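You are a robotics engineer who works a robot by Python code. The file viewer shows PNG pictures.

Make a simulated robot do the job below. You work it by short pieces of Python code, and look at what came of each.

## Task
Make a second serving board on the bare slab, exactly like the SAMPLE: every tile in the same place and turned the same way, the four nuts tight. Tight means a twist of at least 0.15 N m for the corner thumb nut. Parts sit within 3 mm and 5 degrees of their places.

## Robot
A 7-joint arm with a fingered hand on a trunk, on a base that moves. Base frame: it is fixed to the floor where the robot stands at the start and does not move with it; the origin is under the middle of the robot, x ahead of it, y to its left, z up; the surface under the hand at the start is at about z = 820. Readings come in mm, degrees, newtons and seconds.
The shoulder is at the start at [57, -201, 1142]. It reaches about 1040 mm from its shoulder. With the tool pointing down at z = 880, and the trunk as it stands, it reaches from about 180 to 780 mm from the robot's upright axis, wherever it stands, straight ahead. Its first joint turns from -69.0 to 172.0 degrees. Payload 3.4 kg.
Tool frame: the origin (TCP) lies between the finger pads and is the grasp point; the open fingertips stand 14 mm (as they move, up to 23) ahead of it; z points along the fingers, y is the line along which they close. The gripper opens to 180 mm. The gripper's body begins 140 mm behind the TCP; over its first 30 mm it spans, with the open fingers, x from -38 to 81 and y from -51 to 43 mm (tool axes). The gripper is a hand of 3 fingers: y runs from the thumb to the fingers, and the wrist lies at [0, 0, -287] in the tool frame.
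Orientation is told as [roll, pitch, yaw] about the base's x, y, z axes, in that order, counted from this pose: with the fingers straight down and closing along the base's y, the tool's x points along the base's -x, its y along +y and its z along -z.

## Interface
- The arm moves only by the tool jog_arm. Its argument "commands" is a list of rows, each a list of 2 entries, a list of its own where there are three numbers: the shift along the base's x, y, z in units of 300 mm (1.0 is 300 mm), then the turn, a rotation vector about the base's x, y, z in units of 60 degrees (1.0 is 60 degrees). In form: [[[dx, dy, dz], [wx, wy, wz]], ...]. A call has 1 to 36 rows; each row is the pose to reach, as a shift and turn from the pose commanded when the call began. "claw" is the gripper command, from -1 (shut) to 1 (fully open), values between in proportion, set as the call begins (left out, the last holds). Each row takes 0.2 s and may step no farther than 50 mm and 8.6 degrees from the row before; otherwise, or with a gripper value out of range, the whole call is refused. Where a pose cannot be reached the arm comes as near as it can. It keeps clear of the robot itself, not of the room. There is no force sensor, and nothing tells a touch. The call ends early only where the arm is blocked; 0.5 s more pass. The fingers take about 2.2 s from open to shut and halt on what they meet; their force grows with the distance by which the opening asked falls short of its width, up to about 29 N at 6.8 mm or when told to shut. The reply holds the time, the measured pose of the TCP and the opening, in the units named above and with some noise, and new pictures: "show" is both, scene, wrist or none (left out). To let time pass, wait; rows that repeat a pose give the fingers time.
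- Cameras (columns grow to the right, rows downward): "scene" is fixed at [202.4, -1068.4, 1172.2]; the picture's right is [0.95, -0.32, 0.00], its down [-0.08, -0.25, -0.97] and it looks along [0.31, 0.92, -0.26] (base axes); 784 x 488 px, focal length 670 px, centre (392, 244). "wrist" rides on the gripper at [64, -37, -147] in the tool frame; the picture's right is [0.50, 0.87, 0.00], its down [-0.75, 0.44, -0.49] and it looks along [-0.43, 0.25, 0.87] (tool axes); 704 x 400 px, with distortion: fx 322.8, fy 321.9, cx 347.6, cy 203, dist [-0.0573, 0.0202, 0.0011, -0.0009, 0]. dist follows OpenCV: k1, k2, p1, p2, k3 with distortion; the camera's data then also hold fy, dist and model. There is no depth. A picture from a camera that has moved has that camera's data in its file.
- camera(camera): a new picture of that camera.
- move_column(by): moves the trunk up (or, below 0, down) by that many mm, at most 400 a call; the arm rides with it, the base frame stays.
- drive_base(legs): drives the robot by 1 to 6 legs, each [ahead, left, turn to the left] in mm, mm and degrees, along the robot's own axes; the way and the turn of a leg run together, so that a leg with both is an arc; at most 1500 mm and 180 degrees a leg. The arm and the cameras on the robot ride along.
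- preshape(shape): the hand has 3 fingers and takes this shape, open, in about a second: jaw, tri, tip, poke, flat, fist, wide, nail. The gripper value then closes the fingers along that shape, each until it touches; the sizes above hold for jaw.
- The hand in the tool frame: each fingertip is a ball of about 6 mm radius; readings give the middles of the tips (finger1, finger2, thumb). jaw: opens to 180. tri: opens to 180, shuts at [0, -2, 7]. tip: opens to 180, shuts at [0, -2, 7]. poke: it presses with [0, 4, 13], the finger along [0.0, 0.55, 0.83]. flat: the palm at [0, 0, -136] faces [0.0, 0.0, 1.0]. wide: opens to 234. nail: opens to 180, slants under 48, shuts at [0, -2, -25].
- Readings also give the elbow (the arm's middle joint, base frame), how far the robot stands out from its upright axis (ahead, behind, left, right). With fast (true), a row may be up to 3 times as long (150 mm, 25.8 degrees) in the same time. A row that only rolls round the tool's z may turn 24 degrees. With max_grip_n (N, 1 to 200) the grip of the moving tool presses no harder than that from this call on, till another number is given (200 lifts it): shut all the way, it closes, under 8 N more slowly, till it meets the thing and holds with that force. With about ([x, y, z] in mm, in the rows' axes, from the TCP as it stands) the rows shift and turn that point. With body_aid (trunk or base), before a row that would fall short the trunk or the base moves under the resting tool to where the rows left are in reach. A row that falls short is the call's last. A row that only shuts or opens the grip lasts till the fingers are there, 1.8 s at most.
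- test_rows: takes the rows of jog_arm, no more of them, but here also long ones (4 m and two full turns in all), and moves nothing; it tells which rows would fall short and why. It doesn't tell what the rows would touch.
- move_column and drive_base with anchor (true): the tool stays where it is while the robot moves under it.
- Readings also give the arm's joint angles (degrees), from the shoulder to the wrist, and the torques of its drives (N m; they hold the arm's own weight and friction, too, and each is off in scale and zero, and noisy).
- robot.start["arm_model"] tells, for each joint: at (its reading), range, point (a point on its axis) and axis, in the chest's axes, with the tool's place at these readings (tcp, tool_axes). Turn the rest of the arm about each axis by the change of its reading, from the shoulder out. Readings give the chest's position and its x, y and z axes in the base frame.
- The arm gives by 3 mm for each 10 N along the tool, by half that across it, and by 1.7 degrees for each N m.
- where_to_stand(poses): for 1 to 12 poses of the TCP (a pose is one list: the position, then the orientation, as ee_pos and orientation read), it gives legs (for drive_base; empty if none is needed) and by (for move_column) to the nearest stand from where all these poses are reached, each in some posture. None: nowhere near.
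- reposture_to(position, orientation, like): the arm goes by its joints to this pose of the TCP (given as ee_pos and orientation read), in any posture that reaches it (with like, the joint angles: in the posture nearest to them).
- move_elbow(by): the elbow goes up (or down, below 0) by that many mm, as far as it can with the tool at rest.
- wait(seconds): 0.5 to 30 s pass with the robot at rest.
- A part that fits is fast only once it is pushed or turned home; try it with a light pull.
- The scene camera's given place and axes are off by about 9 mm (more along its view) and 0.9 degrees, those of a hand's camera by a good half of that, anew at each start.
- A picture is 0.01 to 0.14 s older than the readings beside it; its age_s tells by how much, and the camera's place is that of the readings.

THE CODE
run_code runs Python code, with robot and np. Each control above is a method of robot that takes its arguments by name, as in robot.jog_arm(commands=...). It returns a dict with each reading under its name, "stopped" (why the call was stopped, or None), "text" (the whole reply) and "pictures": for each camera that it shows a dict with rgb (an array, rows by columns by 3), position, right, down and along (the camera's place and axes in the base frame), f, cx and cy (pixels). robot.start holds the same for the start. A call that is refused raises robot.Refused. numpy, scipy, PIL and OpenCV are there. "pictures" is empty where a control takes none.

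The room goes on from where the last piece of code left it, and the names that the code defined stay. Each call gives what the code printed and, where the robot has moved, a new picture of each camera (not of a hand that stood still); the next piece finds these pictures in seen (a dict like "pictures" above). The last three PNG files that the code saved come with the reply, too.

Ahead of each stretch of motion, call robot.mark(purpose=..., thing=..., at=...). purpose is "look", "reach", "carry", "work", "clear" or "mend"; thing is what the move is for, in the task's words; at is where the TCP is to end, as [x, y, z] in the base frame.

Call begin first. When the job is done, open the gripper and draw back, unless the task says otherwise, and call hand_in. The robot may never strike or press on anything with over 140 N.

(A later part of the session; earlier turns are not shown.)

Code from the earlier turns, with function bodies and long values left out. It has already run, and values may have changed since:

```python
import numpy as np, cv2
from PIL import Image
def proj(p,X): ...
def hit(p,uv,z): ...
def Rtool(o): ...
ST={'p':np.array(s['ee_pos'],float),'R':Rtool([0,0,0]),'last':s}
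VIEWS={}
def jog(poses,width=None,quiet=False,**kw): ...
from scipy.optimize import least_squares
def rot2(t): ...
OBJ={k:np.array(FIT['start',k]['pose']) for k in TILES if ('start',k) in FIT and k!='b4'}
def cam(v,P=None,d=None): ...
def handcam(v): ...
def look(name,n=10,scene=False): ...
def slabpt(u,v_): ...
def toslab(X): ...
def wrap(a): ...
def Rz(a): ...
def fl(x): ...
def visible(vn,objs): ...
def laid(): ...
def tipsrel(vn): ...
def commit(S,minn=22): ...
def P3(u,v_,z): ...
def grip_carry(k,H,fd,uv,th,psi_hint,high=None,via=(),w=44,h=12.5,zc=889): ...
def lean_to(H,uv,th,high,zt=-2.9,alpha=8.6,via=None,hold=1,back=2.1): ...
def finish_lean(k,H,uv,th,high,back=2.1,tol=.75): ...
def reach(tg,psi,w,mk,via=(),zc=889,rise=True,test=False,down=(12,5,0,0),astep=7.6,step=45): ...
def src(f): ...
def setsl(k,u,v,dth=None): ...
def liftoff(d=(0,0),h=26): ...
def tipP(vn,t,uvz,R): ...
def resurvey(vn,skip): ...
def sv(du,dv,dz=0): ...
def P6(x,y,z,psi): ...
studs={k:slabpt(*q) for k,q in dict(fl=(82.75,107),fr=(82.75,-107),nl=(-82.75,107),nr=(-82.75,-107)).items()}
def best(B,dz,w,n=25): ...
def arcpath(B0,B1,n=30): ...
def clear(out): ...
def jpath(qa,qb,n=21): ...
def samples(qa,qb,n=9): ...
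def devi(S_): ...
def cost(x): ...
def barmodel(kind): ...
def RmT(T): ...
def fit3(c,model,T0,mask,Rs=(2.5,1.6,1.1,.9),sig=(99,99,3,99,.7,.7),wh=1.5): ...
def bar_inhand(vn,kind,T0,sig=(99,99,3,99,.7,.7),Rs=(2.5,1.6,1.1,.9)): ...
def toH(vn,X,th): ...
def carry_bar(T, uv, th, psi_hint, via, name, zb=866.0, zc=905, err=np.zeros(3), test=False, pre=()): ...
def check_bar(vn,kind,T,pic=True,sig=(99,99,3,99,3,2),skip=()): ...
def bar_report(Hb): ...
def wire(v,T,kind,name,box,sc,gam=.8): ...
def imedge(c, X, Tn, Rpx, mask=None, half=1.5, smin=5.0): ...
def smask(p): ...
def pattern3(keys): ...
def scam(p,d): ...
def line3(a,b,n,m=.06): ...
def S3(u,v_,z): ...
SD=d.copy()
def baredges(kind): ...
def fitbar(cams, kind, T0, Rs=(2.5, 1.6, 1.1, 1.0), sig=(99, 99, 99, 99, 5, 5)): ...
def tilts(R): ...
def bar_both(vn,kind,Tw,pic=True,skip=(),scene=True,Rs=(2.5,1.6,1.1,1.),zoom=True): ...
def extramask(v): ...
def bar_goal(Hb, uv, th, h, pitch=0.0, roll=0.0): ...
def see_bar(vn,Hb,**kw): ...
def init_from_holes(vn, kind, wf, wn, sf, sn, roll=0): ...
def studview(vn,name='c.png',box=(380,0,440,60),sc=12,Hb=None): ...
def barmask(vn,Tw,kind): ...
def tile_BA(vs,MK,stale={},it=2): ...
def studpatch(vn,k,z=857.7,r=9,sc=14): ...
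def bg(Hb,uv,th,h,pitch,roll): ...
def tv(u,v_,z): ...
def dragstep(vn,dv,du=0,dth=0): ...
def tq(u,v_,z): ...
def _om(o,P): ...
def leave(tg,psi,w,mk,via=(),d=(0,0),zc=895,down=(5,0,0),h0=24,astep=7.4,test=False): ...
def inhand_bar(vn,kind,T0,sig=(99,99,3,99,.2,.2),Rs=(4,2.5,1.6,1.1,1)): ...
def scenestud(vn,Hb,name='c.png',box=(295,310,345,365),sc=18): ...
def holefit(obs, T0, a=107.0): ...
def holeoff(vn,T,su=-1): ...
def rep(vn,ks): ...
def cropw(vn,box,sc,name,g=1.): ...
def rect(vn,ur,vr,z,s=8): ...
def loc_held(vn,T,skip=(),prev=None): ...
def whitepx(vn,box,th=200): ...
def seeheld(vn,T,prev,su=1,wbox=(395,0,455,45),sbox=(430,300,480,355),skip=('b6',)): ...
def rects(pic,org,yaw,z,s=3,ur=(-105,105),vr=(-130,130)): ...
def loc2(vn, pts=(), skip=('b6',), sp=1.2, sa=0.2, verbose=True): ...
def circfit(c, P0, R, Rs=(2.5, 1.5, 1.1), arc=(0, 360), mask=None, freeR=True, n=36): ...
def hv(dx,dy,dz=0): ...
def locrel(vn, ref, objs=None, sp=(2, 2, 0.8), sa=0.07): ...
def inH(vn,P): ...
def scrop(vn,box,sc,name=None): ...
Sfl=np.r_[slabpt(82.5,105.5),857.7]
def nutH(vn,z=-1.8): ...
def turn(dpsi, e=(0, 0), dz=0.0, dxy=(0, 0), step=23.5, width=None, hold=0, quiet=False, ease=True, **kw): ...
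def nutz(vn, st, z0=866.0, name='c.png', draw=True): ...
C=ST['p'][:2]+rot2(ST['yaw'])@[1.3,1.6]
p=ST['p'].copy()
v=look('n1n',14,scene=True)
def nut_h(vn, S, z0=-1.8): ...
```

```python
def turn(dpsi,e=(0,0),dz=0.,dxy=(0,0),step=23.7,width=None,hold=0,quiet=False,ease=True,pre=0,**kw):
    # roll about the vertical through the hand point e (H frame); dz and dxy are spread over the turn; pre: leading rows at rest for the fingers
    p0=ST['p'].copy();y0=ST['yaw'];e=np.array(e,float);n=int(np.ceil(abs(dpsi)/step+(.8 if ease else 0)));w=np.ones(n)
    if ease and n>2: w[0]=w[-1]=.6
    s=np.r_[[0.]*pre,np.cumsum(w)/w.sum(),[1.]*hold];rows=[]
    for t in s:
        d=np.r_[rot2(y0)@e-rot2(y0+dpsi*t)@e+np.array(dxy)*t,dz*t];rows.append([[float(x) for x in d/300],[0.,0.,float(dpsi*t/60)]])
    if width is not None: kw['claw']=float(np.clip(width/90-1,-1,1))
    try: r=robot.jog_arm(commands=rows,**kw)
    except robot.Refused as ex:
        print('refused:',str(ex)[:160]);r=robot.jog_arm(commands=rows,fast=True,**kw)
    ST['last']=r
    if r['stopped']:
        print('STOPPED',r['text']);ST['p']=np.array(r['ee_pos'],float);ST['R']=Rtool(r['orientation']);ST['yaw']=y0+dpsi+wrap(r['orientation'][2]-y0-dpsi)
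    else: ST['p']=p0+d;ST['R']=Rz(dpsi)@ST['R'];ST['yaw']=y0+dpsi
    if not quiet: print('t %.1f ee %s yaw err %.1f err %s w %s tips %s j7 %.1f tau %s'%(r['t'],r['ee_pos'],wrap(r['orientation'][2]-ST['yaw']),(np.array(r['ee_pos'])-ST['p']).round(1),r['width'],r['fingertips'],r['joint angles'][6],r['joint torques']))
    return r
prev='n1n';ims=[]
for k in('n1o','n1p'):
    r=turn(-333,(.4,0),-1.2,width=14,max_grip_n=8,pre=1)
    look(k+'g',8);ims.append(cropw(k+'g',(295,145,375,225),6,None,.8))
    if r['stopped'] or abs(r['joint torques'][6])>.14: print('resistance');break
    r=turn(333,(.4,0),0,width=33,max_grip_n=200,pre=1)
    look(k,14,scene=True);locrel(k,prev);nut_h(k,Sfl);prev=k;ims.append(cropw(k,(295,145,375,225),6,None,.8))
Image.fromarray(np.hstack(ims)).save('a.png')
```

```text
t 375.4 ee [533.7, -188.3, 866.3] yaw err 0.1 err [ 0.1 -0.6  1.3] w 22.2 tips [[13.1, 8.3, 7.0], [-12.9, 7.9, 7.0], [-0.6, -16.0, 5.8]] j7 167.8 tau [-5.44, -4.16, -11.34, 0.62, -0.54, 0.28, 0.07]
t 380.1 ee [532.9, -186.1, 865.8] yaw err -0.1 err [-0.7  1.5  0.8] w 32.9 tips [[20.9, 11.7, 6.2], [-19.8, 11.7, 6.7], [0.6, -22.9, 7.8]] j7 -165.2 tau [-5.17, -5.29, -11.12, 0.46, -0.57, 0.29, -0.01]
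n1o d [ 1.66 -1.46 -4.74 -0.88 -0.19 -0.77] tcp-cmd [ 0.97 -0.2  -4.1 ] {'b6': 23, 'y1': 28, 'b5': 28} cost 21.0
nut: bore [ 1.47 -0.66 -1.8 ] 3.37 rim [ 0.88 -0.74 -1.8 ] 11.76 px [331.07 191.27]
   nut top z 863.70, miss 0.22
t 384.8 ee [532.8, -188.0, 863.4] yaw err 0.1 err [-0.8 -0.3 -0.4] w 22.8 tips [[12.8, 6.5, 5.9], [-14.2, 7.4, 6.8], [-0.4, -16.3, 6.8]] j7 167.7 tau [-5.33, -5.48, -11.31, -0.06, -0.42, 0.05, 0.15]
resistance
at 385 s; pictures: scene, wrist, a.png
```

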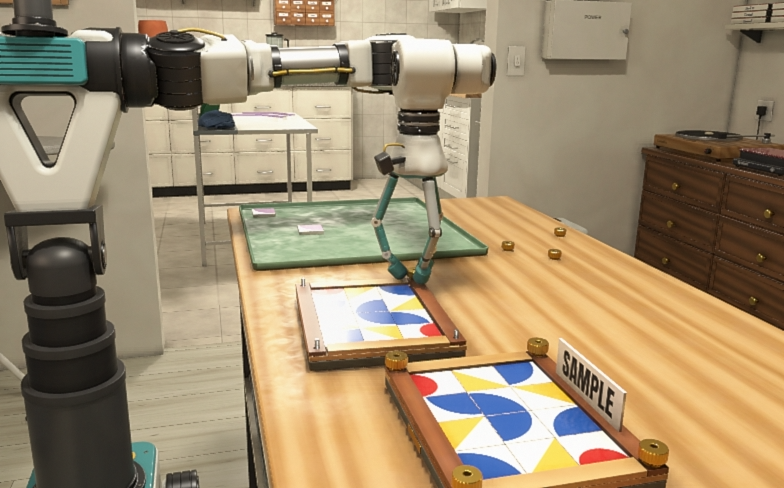

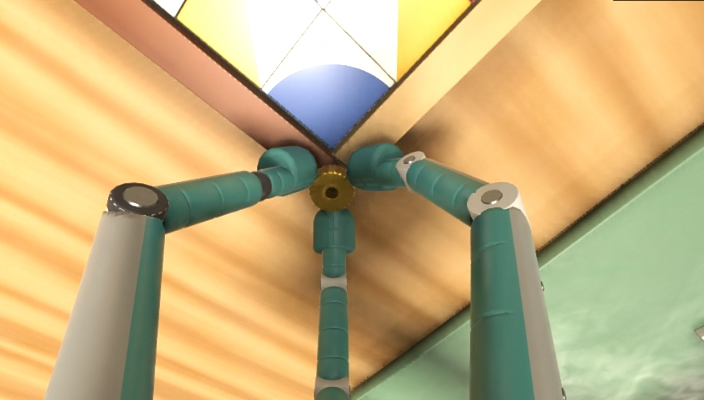

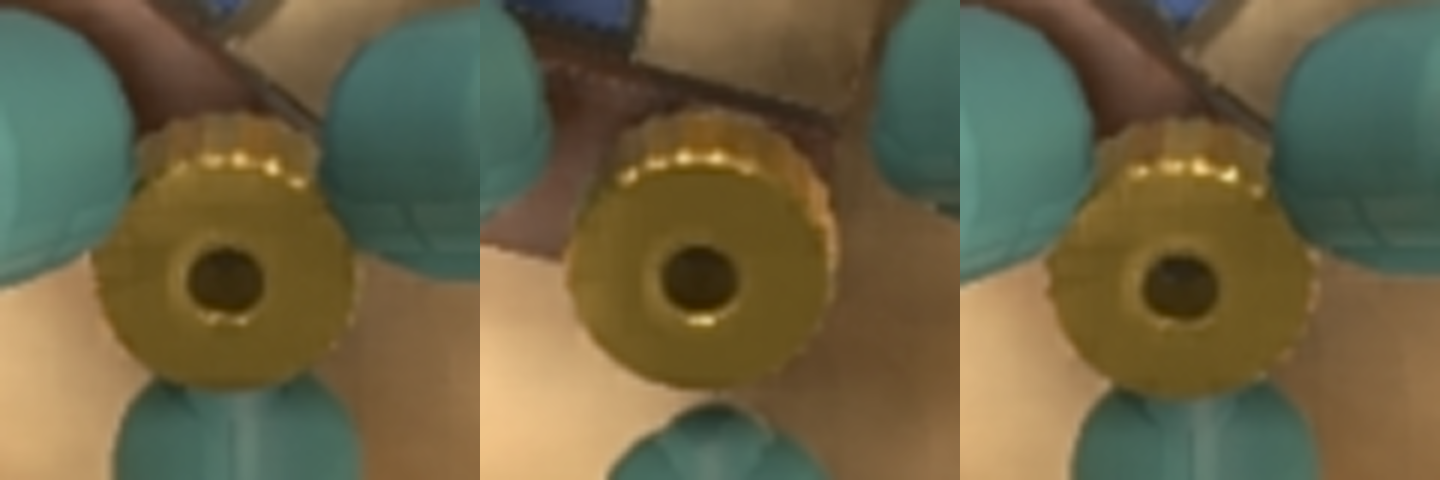

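```python
r=turn(333,(.4,0),+.2,dxy=(.4,-.4),width=33,max_grip_n=200,pre=1)
k='n1p';look(k,14,scene=True);locrel(k,'n1o');nut_h(k,Sfl)
Image.fromarray(np.hstack([cropw(k,(295,145,375,225),6,None,.8) for k in('n1n','n1o','n1p')])).save('a.png')
```

```text
t 389.6 ee [534.4, -187.9, 864.5] yaw err -0.1 err [0.4 0.1 0.5] w 33.3 tips [[20.0, 11.6, 7.4], [-20.8, 12.1, 8.5], [0.0, -23.0, 7.3]] j7 -165.1 tau [-5.16, -5.43, -10.79, 0.68, -0.74, 0.26, 0.0]
n1p d [ 1.07 -0.71 -4.67 -0.9  -0.17 -0.72] tcp-cmd [ 1.39 -0.64 -4.13] {'b6': 24, 'y1': 28, 'b5': 28} cost 22.4
nut: bore [ 0.52 -0.17 -1.8 ] 3.37 rim [-0.15 -0.27 -1.8 ] 11.83 px [332.76 190.27]
   nut top z 862.91, miss 0.27
at 390 s; pictures: scene, wrist, a.png
```

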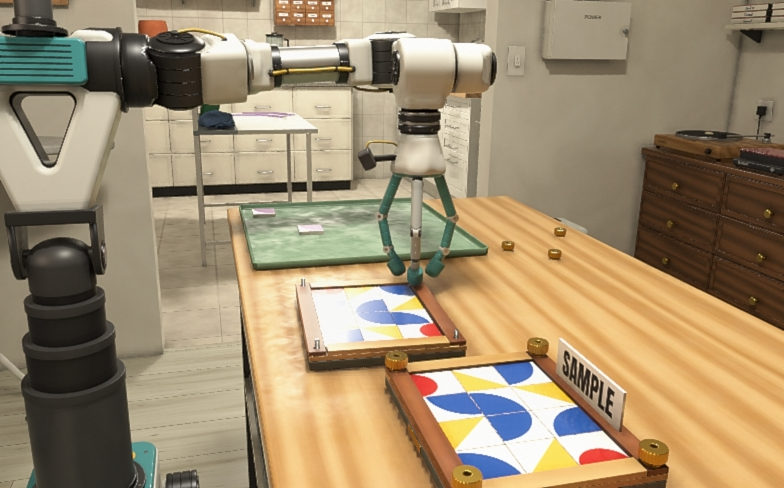

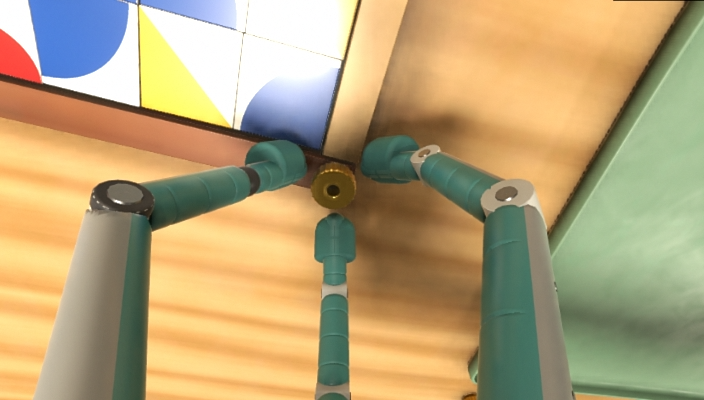

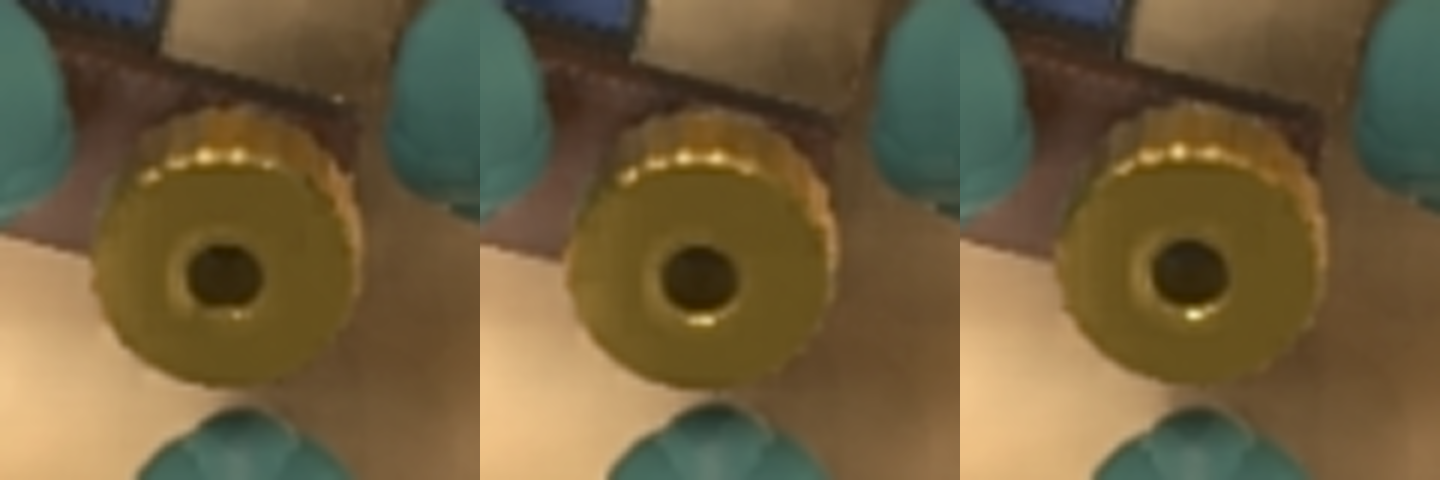

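```python
r=turn(-333,(.3,0),-.7,width=14,max_grip_n=10,pre=1)
look('n1qg',8,scene=True);nutH('n1qg')
Image.fromarray(np.hstack([cropw(k,(285,135,385,235),6,None,.8) for k in('n1pg','n1qg')])).save('a.png');nutz('n1qg','fl');
```

```text
t 394.1 ee [534.5, -187.5, 863.4] yaw err 0.1 err [0.5 0.6 0.1] w 21.5 tips [[13.1, 9.0, 6.8], [-12.9, 7.8, 6.0], [0.0, -14.5, 5.8]] j7 167.7 tau [-6.3, -3.87, -12.09, 0.85, -0.83, 0.3, 0.14]
nut: bore [ 0.81  0.77 -1.8 ] 3.35 rim [ 1.04  0.75 -1.8 ] 11.18 px [334.06 191.48]
at 394 s; pictures: scene, wrist, a.png, c.png
```

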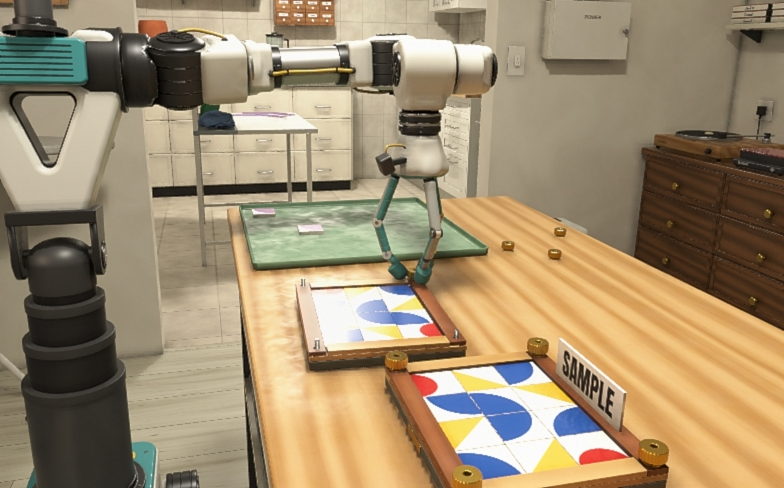

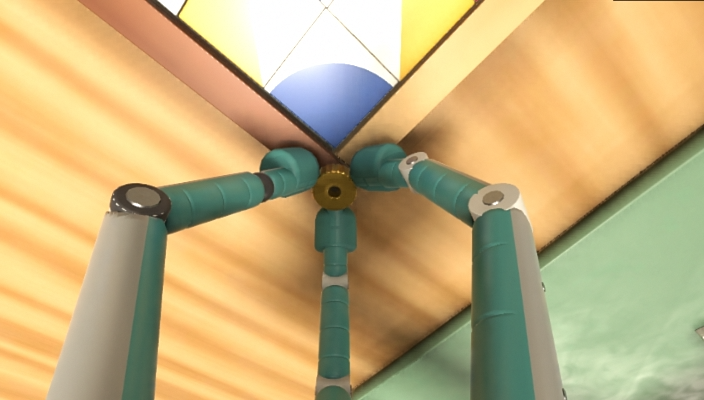

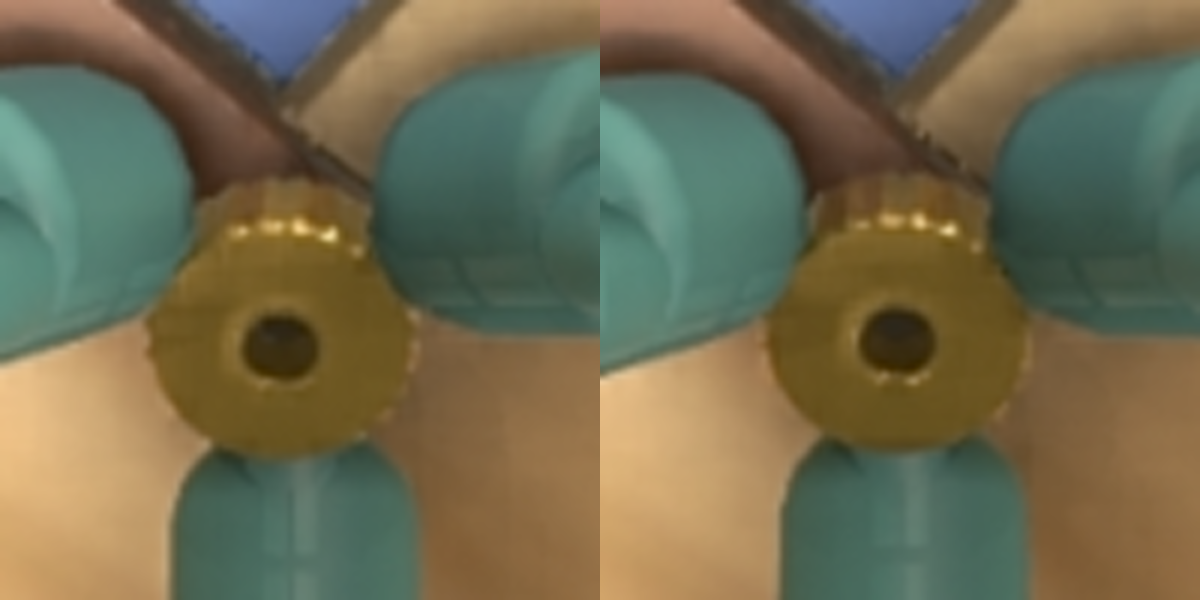

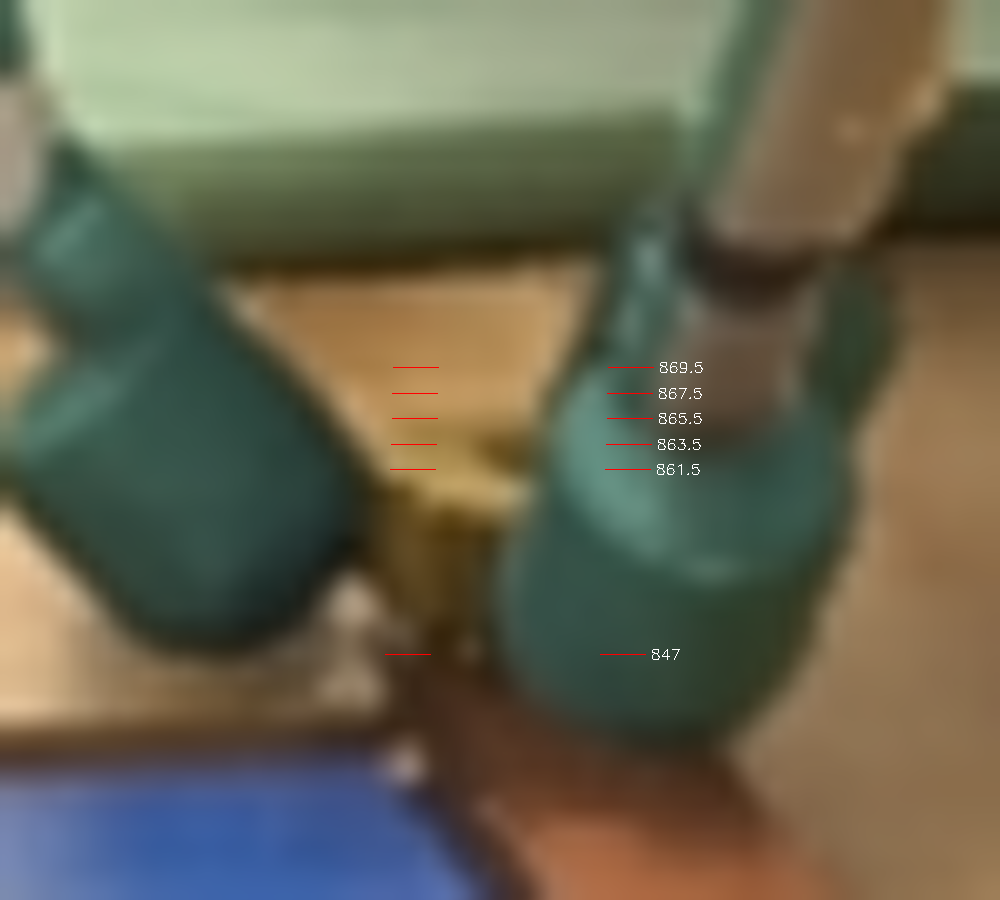

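```python
def tq(n=3):
    T=[robot.wait(seconds=.5)['joint torques'] for i in range(n)];T=np.array(T);print('j7',T[:,6].tolist(),'mean',T.mean(0).round(2).tolist());return T[:,6].mean()
tq(3)
```

```text
j7 [-0.01, 0.03, 0.05] mean [-6.3, -4.73, -11.92, 0.87, -0.9, 0.36, 0.02]
at 396 s; pictures: scene, wrist
```

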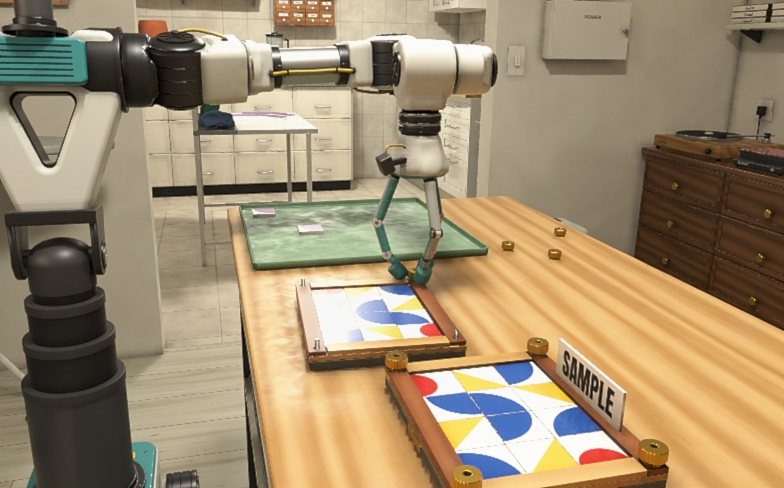

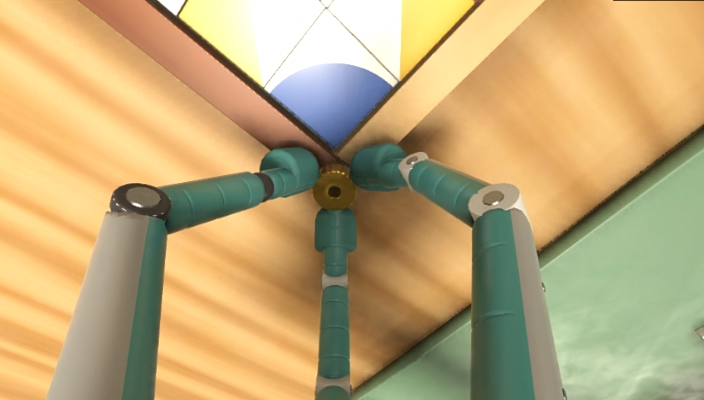

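```python
r=turn(333,(.3,0),0,dxy=(-.2,0),width=33,max_grip_n=200,pre=1)
k='n1q';look(k,14,scene=True);locrel(k,'n1p');nut_h(k,Sfl)
r=turn(-200,(.3,0),-.5,width=14,max_grip_n=10,pre=1,hold=1)
look('n1rg',8,scene=True);nutH('n1rg')
Image.fromarray(np.hstack([cropw(k,(285,135,385,235),6,None,.8) for k in('n1qg','n1rg')])).save('a.png');nutz('n1rg','fl');
```

```text
t 400.3 ee [534.2, -187.4, 863.6] yaw err 0.0 err [0.4 0.6 0.3] w 34.1 tips [[19.1, 10.4, 7.0], [-20.2, 10.9, 6.6], [-0.3, -22.3, 6.9]] j7 -165.2 tau [-5.12, -4.95, -10.67, -0.07, -0.67, 0.3, -0.01]
n1q d [ 0.82 -1.53 -4.94 -0.89 -0.17 -0.77] tcp-cmd [ 1.14 -1.08 -4.69] {'b6': 23, 'y1': 28, 'b5': 28} cost 22.1
nut: bore [ 0.86  0.5  -1.8 ] 3.32 rim [ 0.53  0.5  -1.8 ] 11.62 px [333.56 191.33]
   nut top z 861.85, miss 0.24
t 404.1 ee [533.9, -187.6, 861.5] yaw err 0.4 err [-0.4  0.7 -1.3] w 21.9 tips [[14.4, 5.2, 5.7], [-12.5, 9.9, 6.4], [0.1, -15.3, 6.3]] j7 34.6 tau [-5.1, -6.8, -10.91, 0.59, -0.3, -0.25, 0.18]
nut: bore [ 1.73  1.1  -1.8 ] 3.43 rim [ 1.52  1.3  -1.8 ] 11.48 px [333.78 193.1 ]
at 404 s; pictures: scene, wrist, a.png, c.png
```

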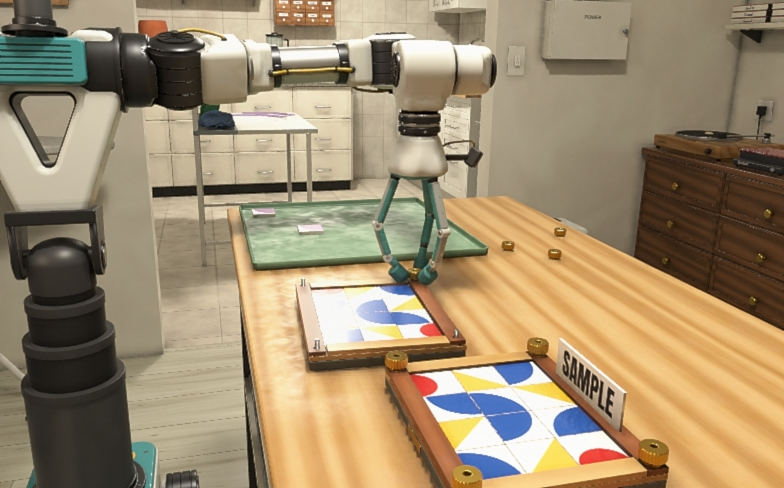

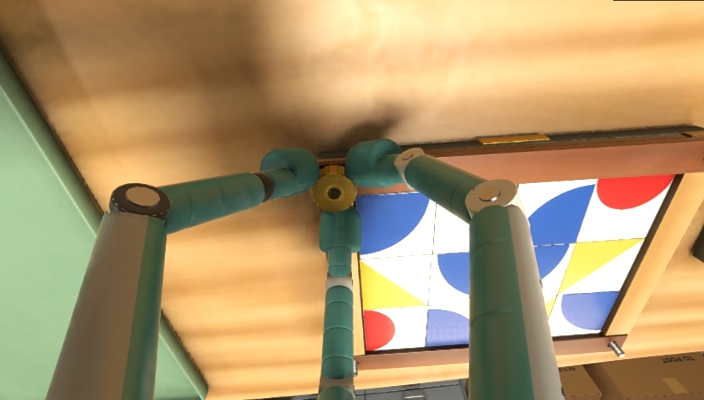

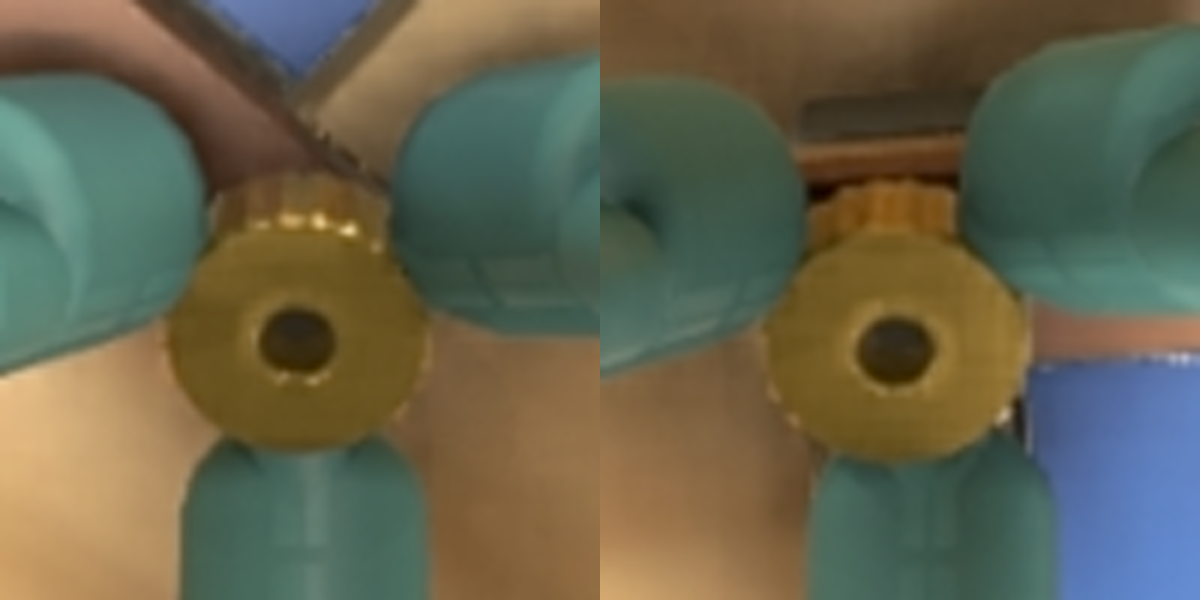

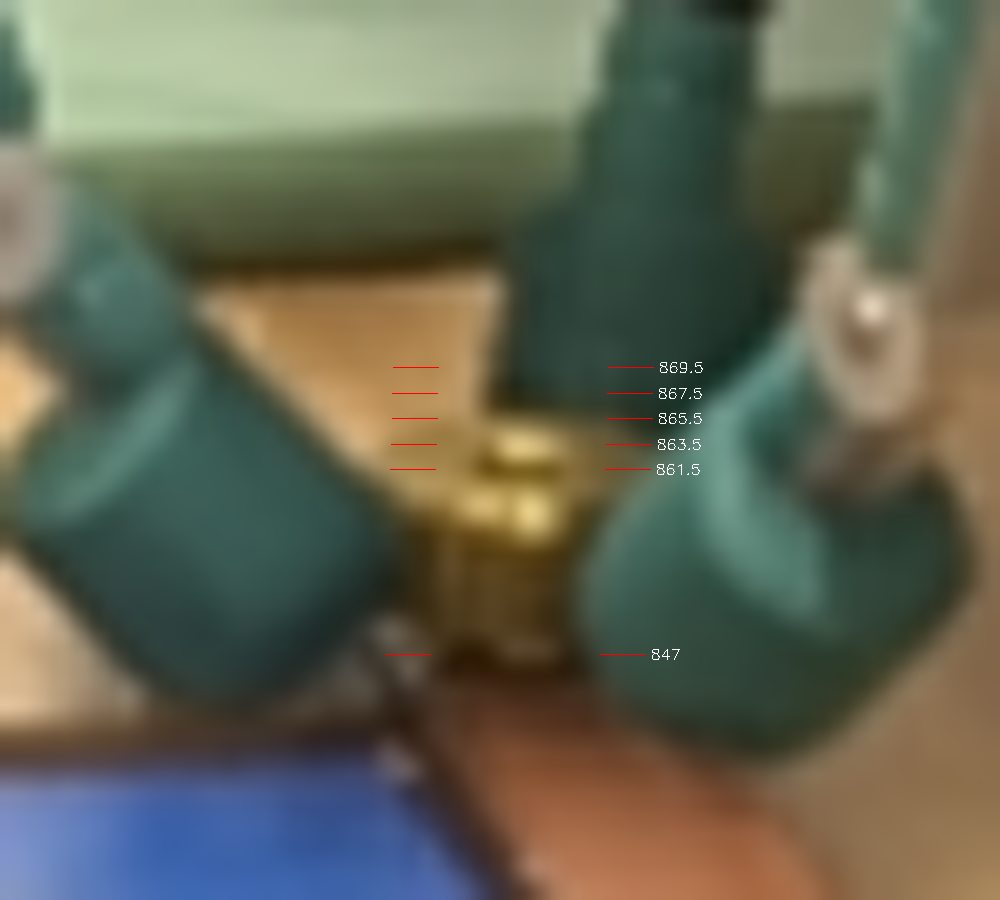

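```python
tq(2)
r=turn(-30,(.3,0),0,step=10,width=0,max_grip_n=20,pre=1,hold=1,ease=False)
tq(3)
look('n1sg',8,scene=True);nutH('n1sg')
Image.fromarray(np.hstack([cropw(k,(285,135,385,235),6,None,.8) for k in('n1rg','n1sg')])).save('a.png')
```

```text
j7 [0.18, 0.09] mean [-6.22, -1.92, -11.64, 2.18, -1.88, 1.4, 0.14]
t 406.9 ee [538.2, -184.4, 864.0] yaw err 0.3 err [4.  3.9 1.2] w 3.9 tips [[4.8, -10.1, 4.8], [-5.5, -3.1, 6.6], [0.0, -11.5, 7.0]] j7 64.5 tau [-5.73, 1.01, -11.5, 2.54, -2.35, 2.6, 0.12]
j7 [0.07, 0.05, 0.14] mean [-6.64, 0.86, -12.07, 3.44, -2.87, 2.85, 0.09]
nut: bore [ 1.76  2.44 -1.8 ] 3.1 rim [ 0.48  1.75 -1.8 ] 11.45 px [335.99 194.25]
at 408 s; pictures: scene, wrist, a.png
```

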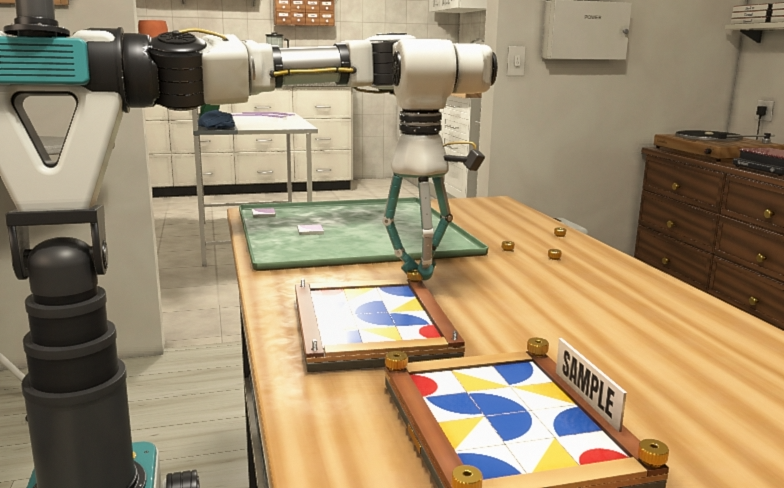

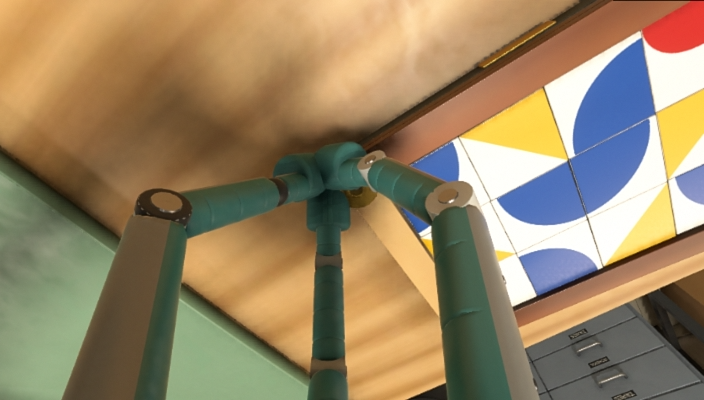

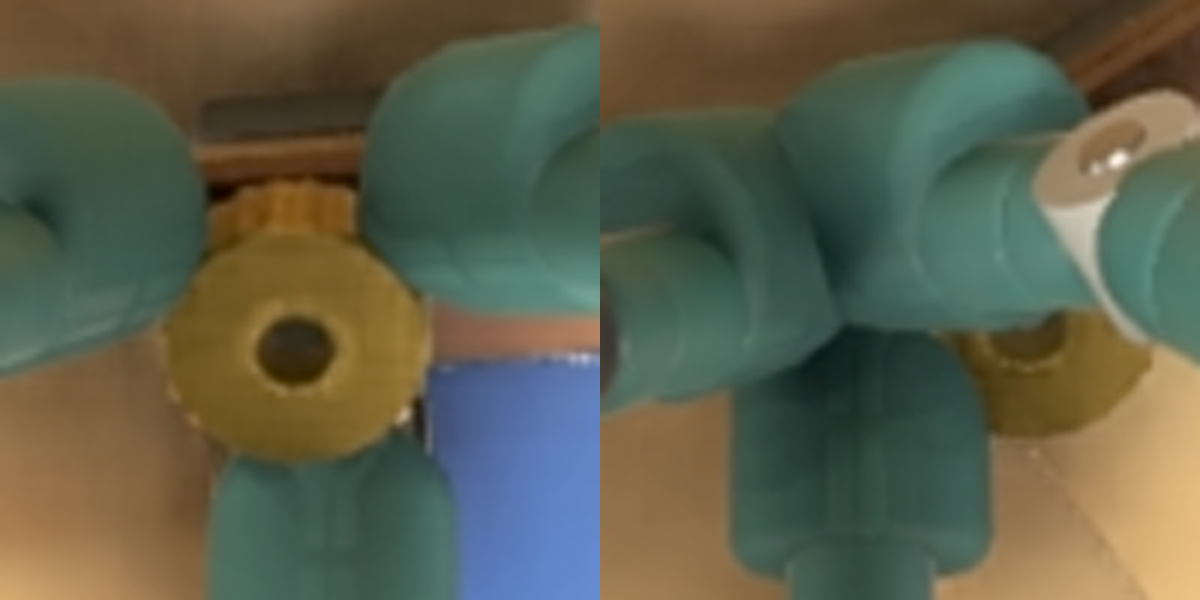

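```python
v=VIEWS['n1sg'];hc=handcam(v);C=hit(hc,np.array([[356.7,190.8]]),-2.5)[0];dw=rot2(ST['yaw'])@C[:2];print(C,dw)
u=-dw/np.linalg.norm(dw);p=ST['p'].copy();R=ST['R']
robot.mark(purpose='mend',thing='corner thumb nut',at=fl(p+np.r_[u*15,18]))
r=jog([(p+np.r_[u*6,0],R),(p+np.r_[u*12,.5],R),(p+np.r_[u*16,2],R),(p+np.r_[u*16,9],R),(p+np.r_[u*14,18],R)],4,max_grip_n=4)
r=jog([(p+np.r_[u*6,20],R),(p+np.r_[u*-2,20],R),(p+np.r_[u*-2,20],R)],34,max_grip_n=200)
v=look('n1t',14,scene=True)
Image.fromarray(cv2.resize(v['rgb'].astype(np.uint8),None,fx=2,fy=2,interpolation=cv2.INTER_CUBIC)).save('a.png')
Image.fromarray(np.vstack([scrop(k,(285,255,485,380),5) for k in('n1q','n1t')])).save('b.png')
```

```text
[-5.06914765 11.08965735 -2.5       ] [-8.83512398 -8.40341254]
t 410.1 ee [544.7, -177.8, 881.1] ori [-0.2, 0.0, 109.0] err [0.4 0.9 0.3] w 3.0 stop None
   tips [[6.5, 5.1, 7.9], [-7.4, 4.3, 6.7], [-0.4, -7.3, 8.0]] q [113.5, 77.2, 72.0, 104.8, -93.4, -91.5, 66.5] tau [-5.48, -4.48, -11.03, 0.18, -0.67, 0.13, 0.09]
t 411.0 ee [531.7, -189.2, 882.3] ori [-0.3, 0.0, 109.0] err [-1.   0.5 -0.5] w 31.8 stop None
   tips [[19.9, 12.1, 8.5], [-20.3, 10.8, 6.8], [0.5, -24.1, 8.6]] q [113.3, 79.4, 71.3, 104.8, -93.0, -92.4, 64.4] tau [-5.41, -4.31, -11.65, 0.79, -0.56, 0.05, -0.04]
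at 411 s; pictures: scene, wrist, a.png, b.png
```

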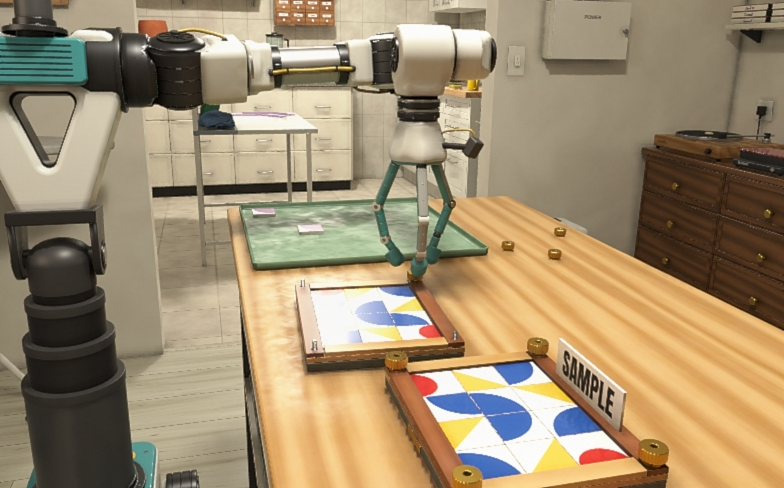

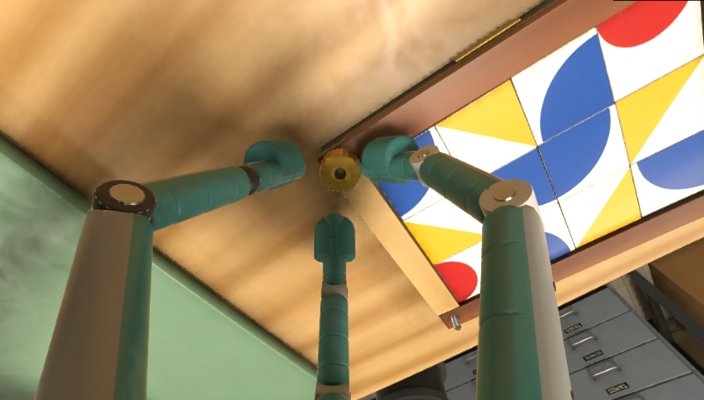

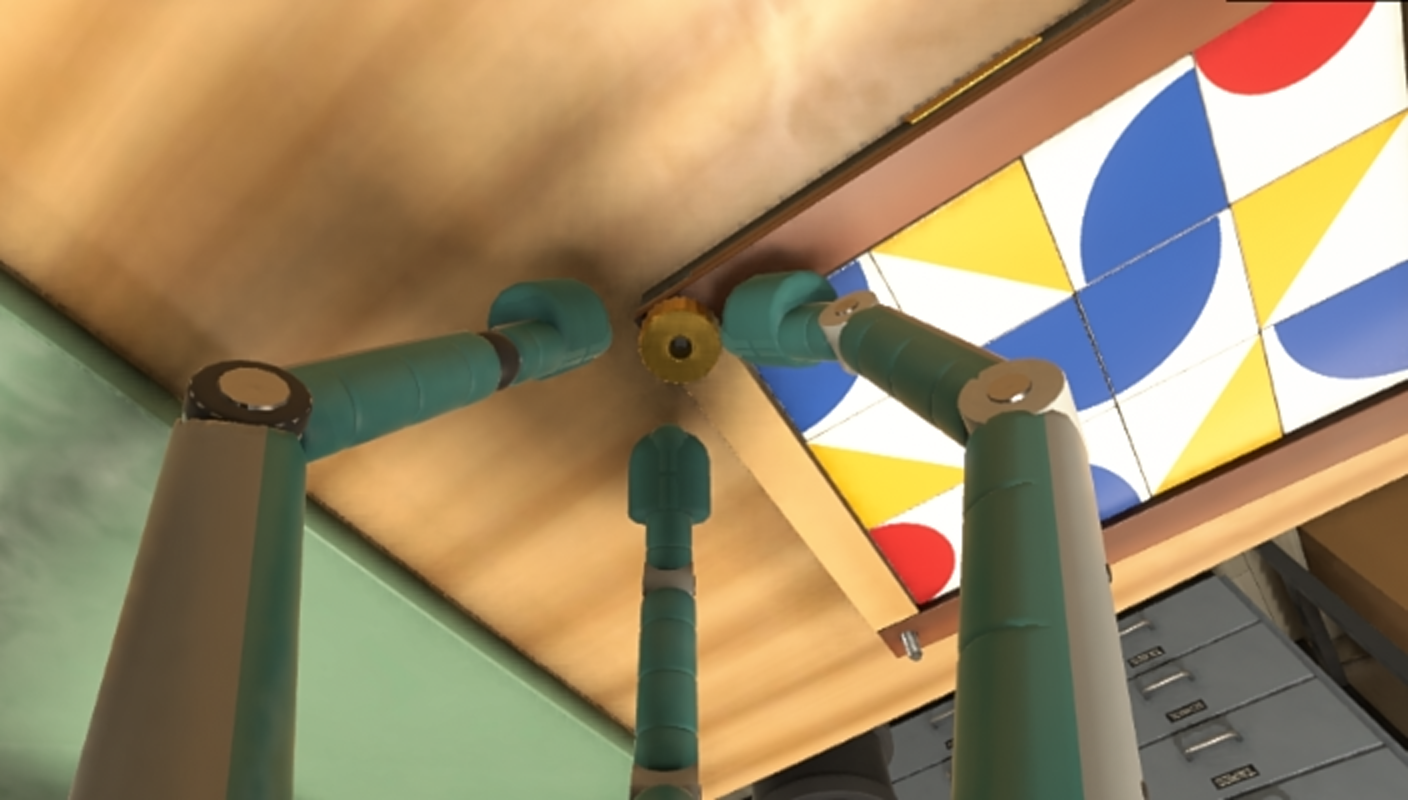

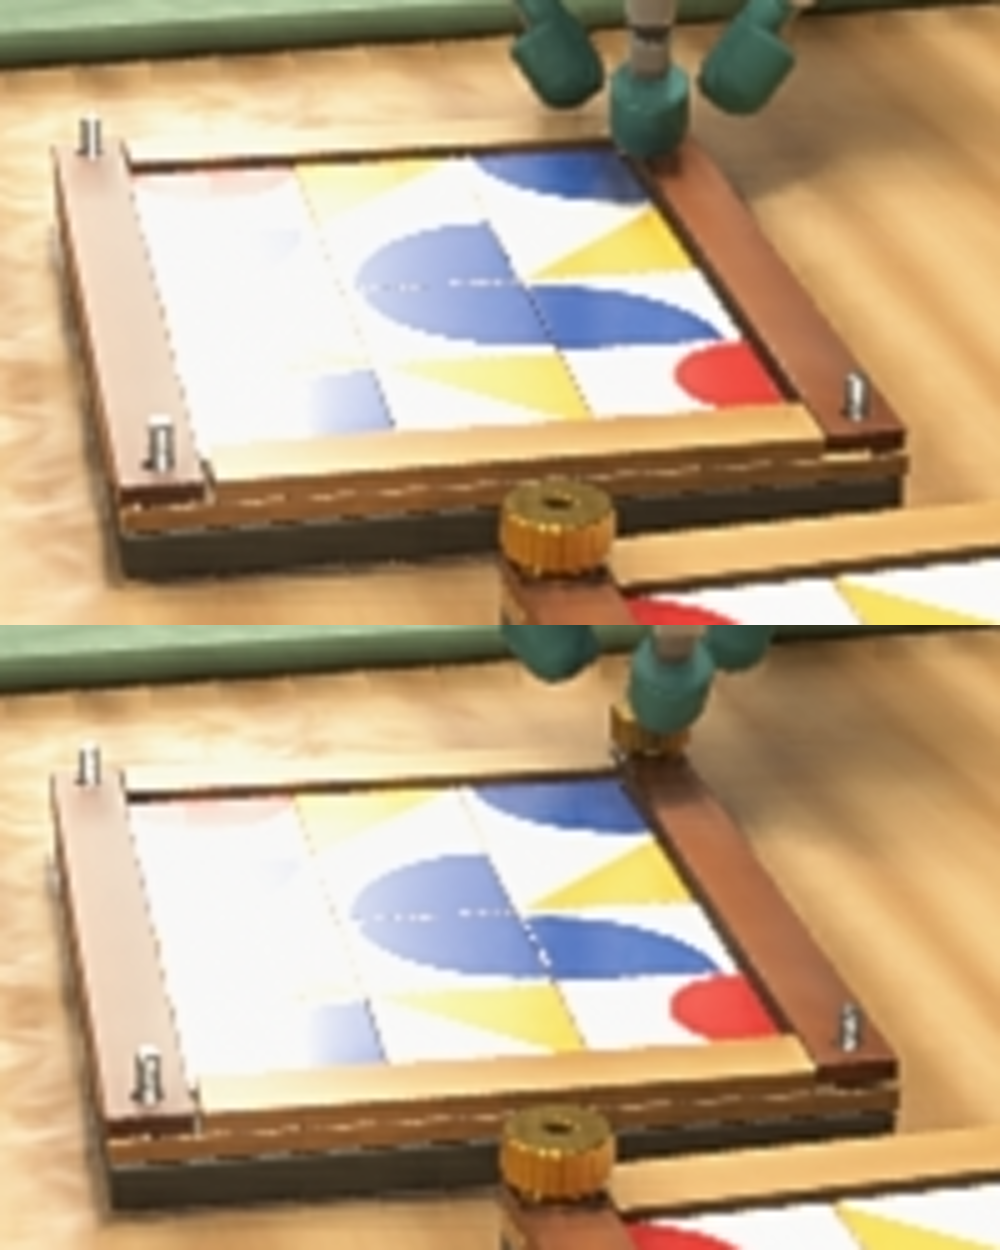

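```python
def gray(im): return cv2.cvtColor(im.astype(np.float32),cv2.COLOR_RGB2GRAY)
def shift_px(A,B,c,h=7):
    # sub-pixel shift of the patch round c from picture A to picture B
    s=8;x,y=int(round(c[0])),int(round(c[1]));m=7
    a=cv2.resize(A[y-h:y+h+1,x-h:x+h+1].astype(np.float32),None,fx=s,fy=s,interpolation=cv2.INTER_CUBIC);b=cv2.resize(B[y-h-m:y+h+m+1,x-h-m:x+h+m+1].astype(np.float32),None,fx=s,fy=s,interpolation=cv2.INTER_CUBIC)
    Rr=cv2.matchTemplate(b,a,cv2.TM_CCOEFF_NORMED);j,i=np.unravel_index(Rr.argmax(),Rr.shape);return np.array([i,j])/s-m,Rr.max()
def slab_move(picA,picB,slab0,pts):
    c=scam(picA,SD);P=lambda s:np.array([np.r_[s[:2]+rot2(s[2])@p[:2],p[2]] for p in np.array(pts,float)]);u0=proj(c,P(slab0));D=[shift_px(picA['rgb'],picB['rgb'],u) for u in u0]
    w=np.array([d[1]>.8 for d in D]);du=np.array([d[0] for d in D]);so=least_squares(lambda s:((proj(c,P(s))-u0-du)[w]).ravel(),slab0,loss='soft_l1',f_scale=.2)
    print([(d[0].round(2).tolist(),round(float(d[1]),2)) for d in D],'res',so.fun.round(2).tolist());return so.x
PTS=[(-82.75,107,851),(-82.75,-107,851),(82.75,-107,851),(-92,-117,838),(92,-117,838),(-73,97,845),(-73,-100,845),(73,-100,845)]
slab0=OBJ['slab'].copy();s1=slab_move(VIEWS['n1q']['scene'],VIEWS['n1t']['scene'],slab0,PTS);print(s1.round(2),(s1-slab0).round(2))
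def set_slab(s):
    rel={k:np.r_[toslab(OBJ[k]),OBJ[k][2]-OBJ['slab'][2]] for k in laid()};OBJ['slab']=np.array(s,float)
    for k,q in rel.items(): OBJ[k]=np.r_[slabpt(q[0],q[1]),q[2]+s[2]]
    for k,(a,b) in dict(fl=(1,1),fr=(1,-1),nl=(-1,1),nr=(-1,-1)).items(): studs[k]=slabpt(82.75*a,107*b)
set_slab(s1);print({k:q.round(1).tolist() for k,q in studs.items()})
v=VIEWS['n1t'];v['d']=np.zeros(6);hc=handcam(v)
C0=hit(hc,np.array([[340.,173.5]]),-21.)[0];C1,r1,m1,e1=circfit(hc,C0,3.2);C2,r2,m2,e2=circfit(hc,C1,11.6);print(C1.round(2),r1,C2.round(2),r2,cam(v)['tcp'])
c=cam(v);print(hit(c,proj(hc,C1[None]),861.5)[0])
F=loc2('n1t',skip=());rep('n1t',visible('n1t',laid()));print(toslab(hit(cam(v),proj(hc,C1[None]),861.5)[0]))
Image.fromarray(rect('n1t',(-100,110),(-120,120),843,4.)).save('a.png')
```

```text
[([-0.38, 0.88], 0.87), ([-2.38, 1.25], 0.97), ([-1.38, 1.0], 0.92), ([-2.5, 1.38], 0.94), ([-1.5, 1.0], 0.97), ([-0.25, 0.75], 0.97), ([-2.25, 1.25], 0.98), ([-1.38, 1.5], 0.97)] res [-0.08, -0.25, 0.02, -0.13, 0.02, 0.59, -0.0, -0.21, 0.14, 0.71, -0.25, -0.08, 0.02, -0.1, 0.01, 0.06]
[ 437.02 -287.28   -7.12] [-2.26 -3.13 -0.56]
{'fl': [532.4, -191.4], 'fr': [505.9, -403.7], 'nl': [368.2, -170.8], 'nr': [341.6, -383.2]}
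[ -2.14   2.38 -21.  ] 3.49788713652991 [ -2.05   2.59 -21.  ] 11.32317251821017 [ 531.73160891 -189.33264324  882.20055953]
[ 530.37562979 -192.17792045  861.5       ]
n1t d [ 1.52  0.56 -2.03 -0.19  0.25 -0.19] tcp-cmd [ 0.54  0.95 -2.63] ori [-0.0000e+00  7.0000e-02  1.0879e+02] {'b6': 14, 'b1': 11, 'y2': 27, 'y4': 22, 'y1': 28, 'b5': 21, 'r1': 16, 'y3': 25, 'b4': 28, 'r2': 19} cost 125.4
    b6 [46.6, 71.9, -0.6] | b1 [-1.5, -23.9, -1.0] | y2 [-0.9, -72.0, -1.0] | y4 [-1.2, 72.3, -0.2] | y1 [46.3, 23.6, -0.2] | b5 [46.4, -24.0, -0.2] | r1 [46.9, -72.6, 0.6] | y3 [-49.6, -23.6, -0.5] | b4 [-49.2, -71.6, -0.9] | r2 [-49.1, 72.4, -0.1]
[ 82.92269728 106.09661569]
at 411 s; pictures: a.png
```

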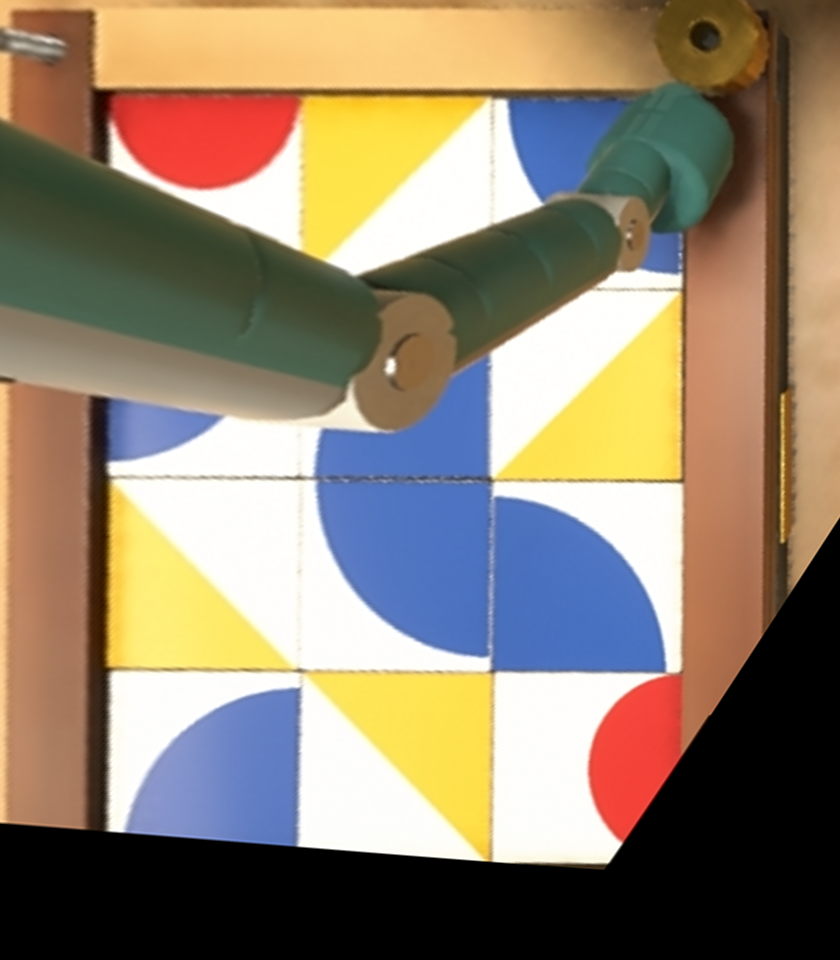

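```python
p=ST['p'].copy();R=ST['R'];tg=np.r_[p[:2]+hv(-2.6,2.3)[:2],863.4]
robot.mark(purpose='reach',thing='corner thumb nut',at=fl(tg))
r=jog([(tg+[0,0,13],R),(tg+[0,0,5],R),(tg,R),(tg,R)])
v=look('n1u',14,scene=True);v['d']=VIEWS['n1t']['d'].copy();locrel('n1u','n1t');C1,C2=nutH('n1u')
Snew=np.r_[slabpt(82.92,106.1),861.5];print('nut top in hand',inH('n1u',Snew).round(2))
cropw('n1u',(280,130,400,250),8,'a.png',.8);
```

```text
t 412.1 ee [531.2, -192.9, 863.8] ori [-0.2, 0.0, 109.0] err [-0.2  0.   0.4] w 31.8 stop None
   tips [[19.9, 12.1, 8.5], [-20.3, 10.8, 6.8], [0.5, -24.1, 8.6]] q [114.3, 79.9, 73.0, 104.6, -92.4, -89.8, 64.1] tau [-5.54, -5.26, -10.88, 0.51, -0.56, 0.3, 0.04]
n1u d [ 0.63  0.53 -1.21 -0.14  0.19 -0.12] tcp-cmd [ 0.39  0.52 -0.68] {'b6': 18, 'b1': 13, 'y2': 22, 'y4': 20, 'y1': 28, 'b5': 21, 'r1': 14, 'y3': 28, 'b4': 20, 'r2': 17} cost 151.1
nut: bore [ 0.47 -0.59 -1.8 ] 3.34 rim [ 0.68 -0.27 -1.8 ] 10.91 px [332.09 189.84]
nut top in hand [-0.1  -0.68 -1.22]
at 412 s; pictures: scene, wrist, a.png
```

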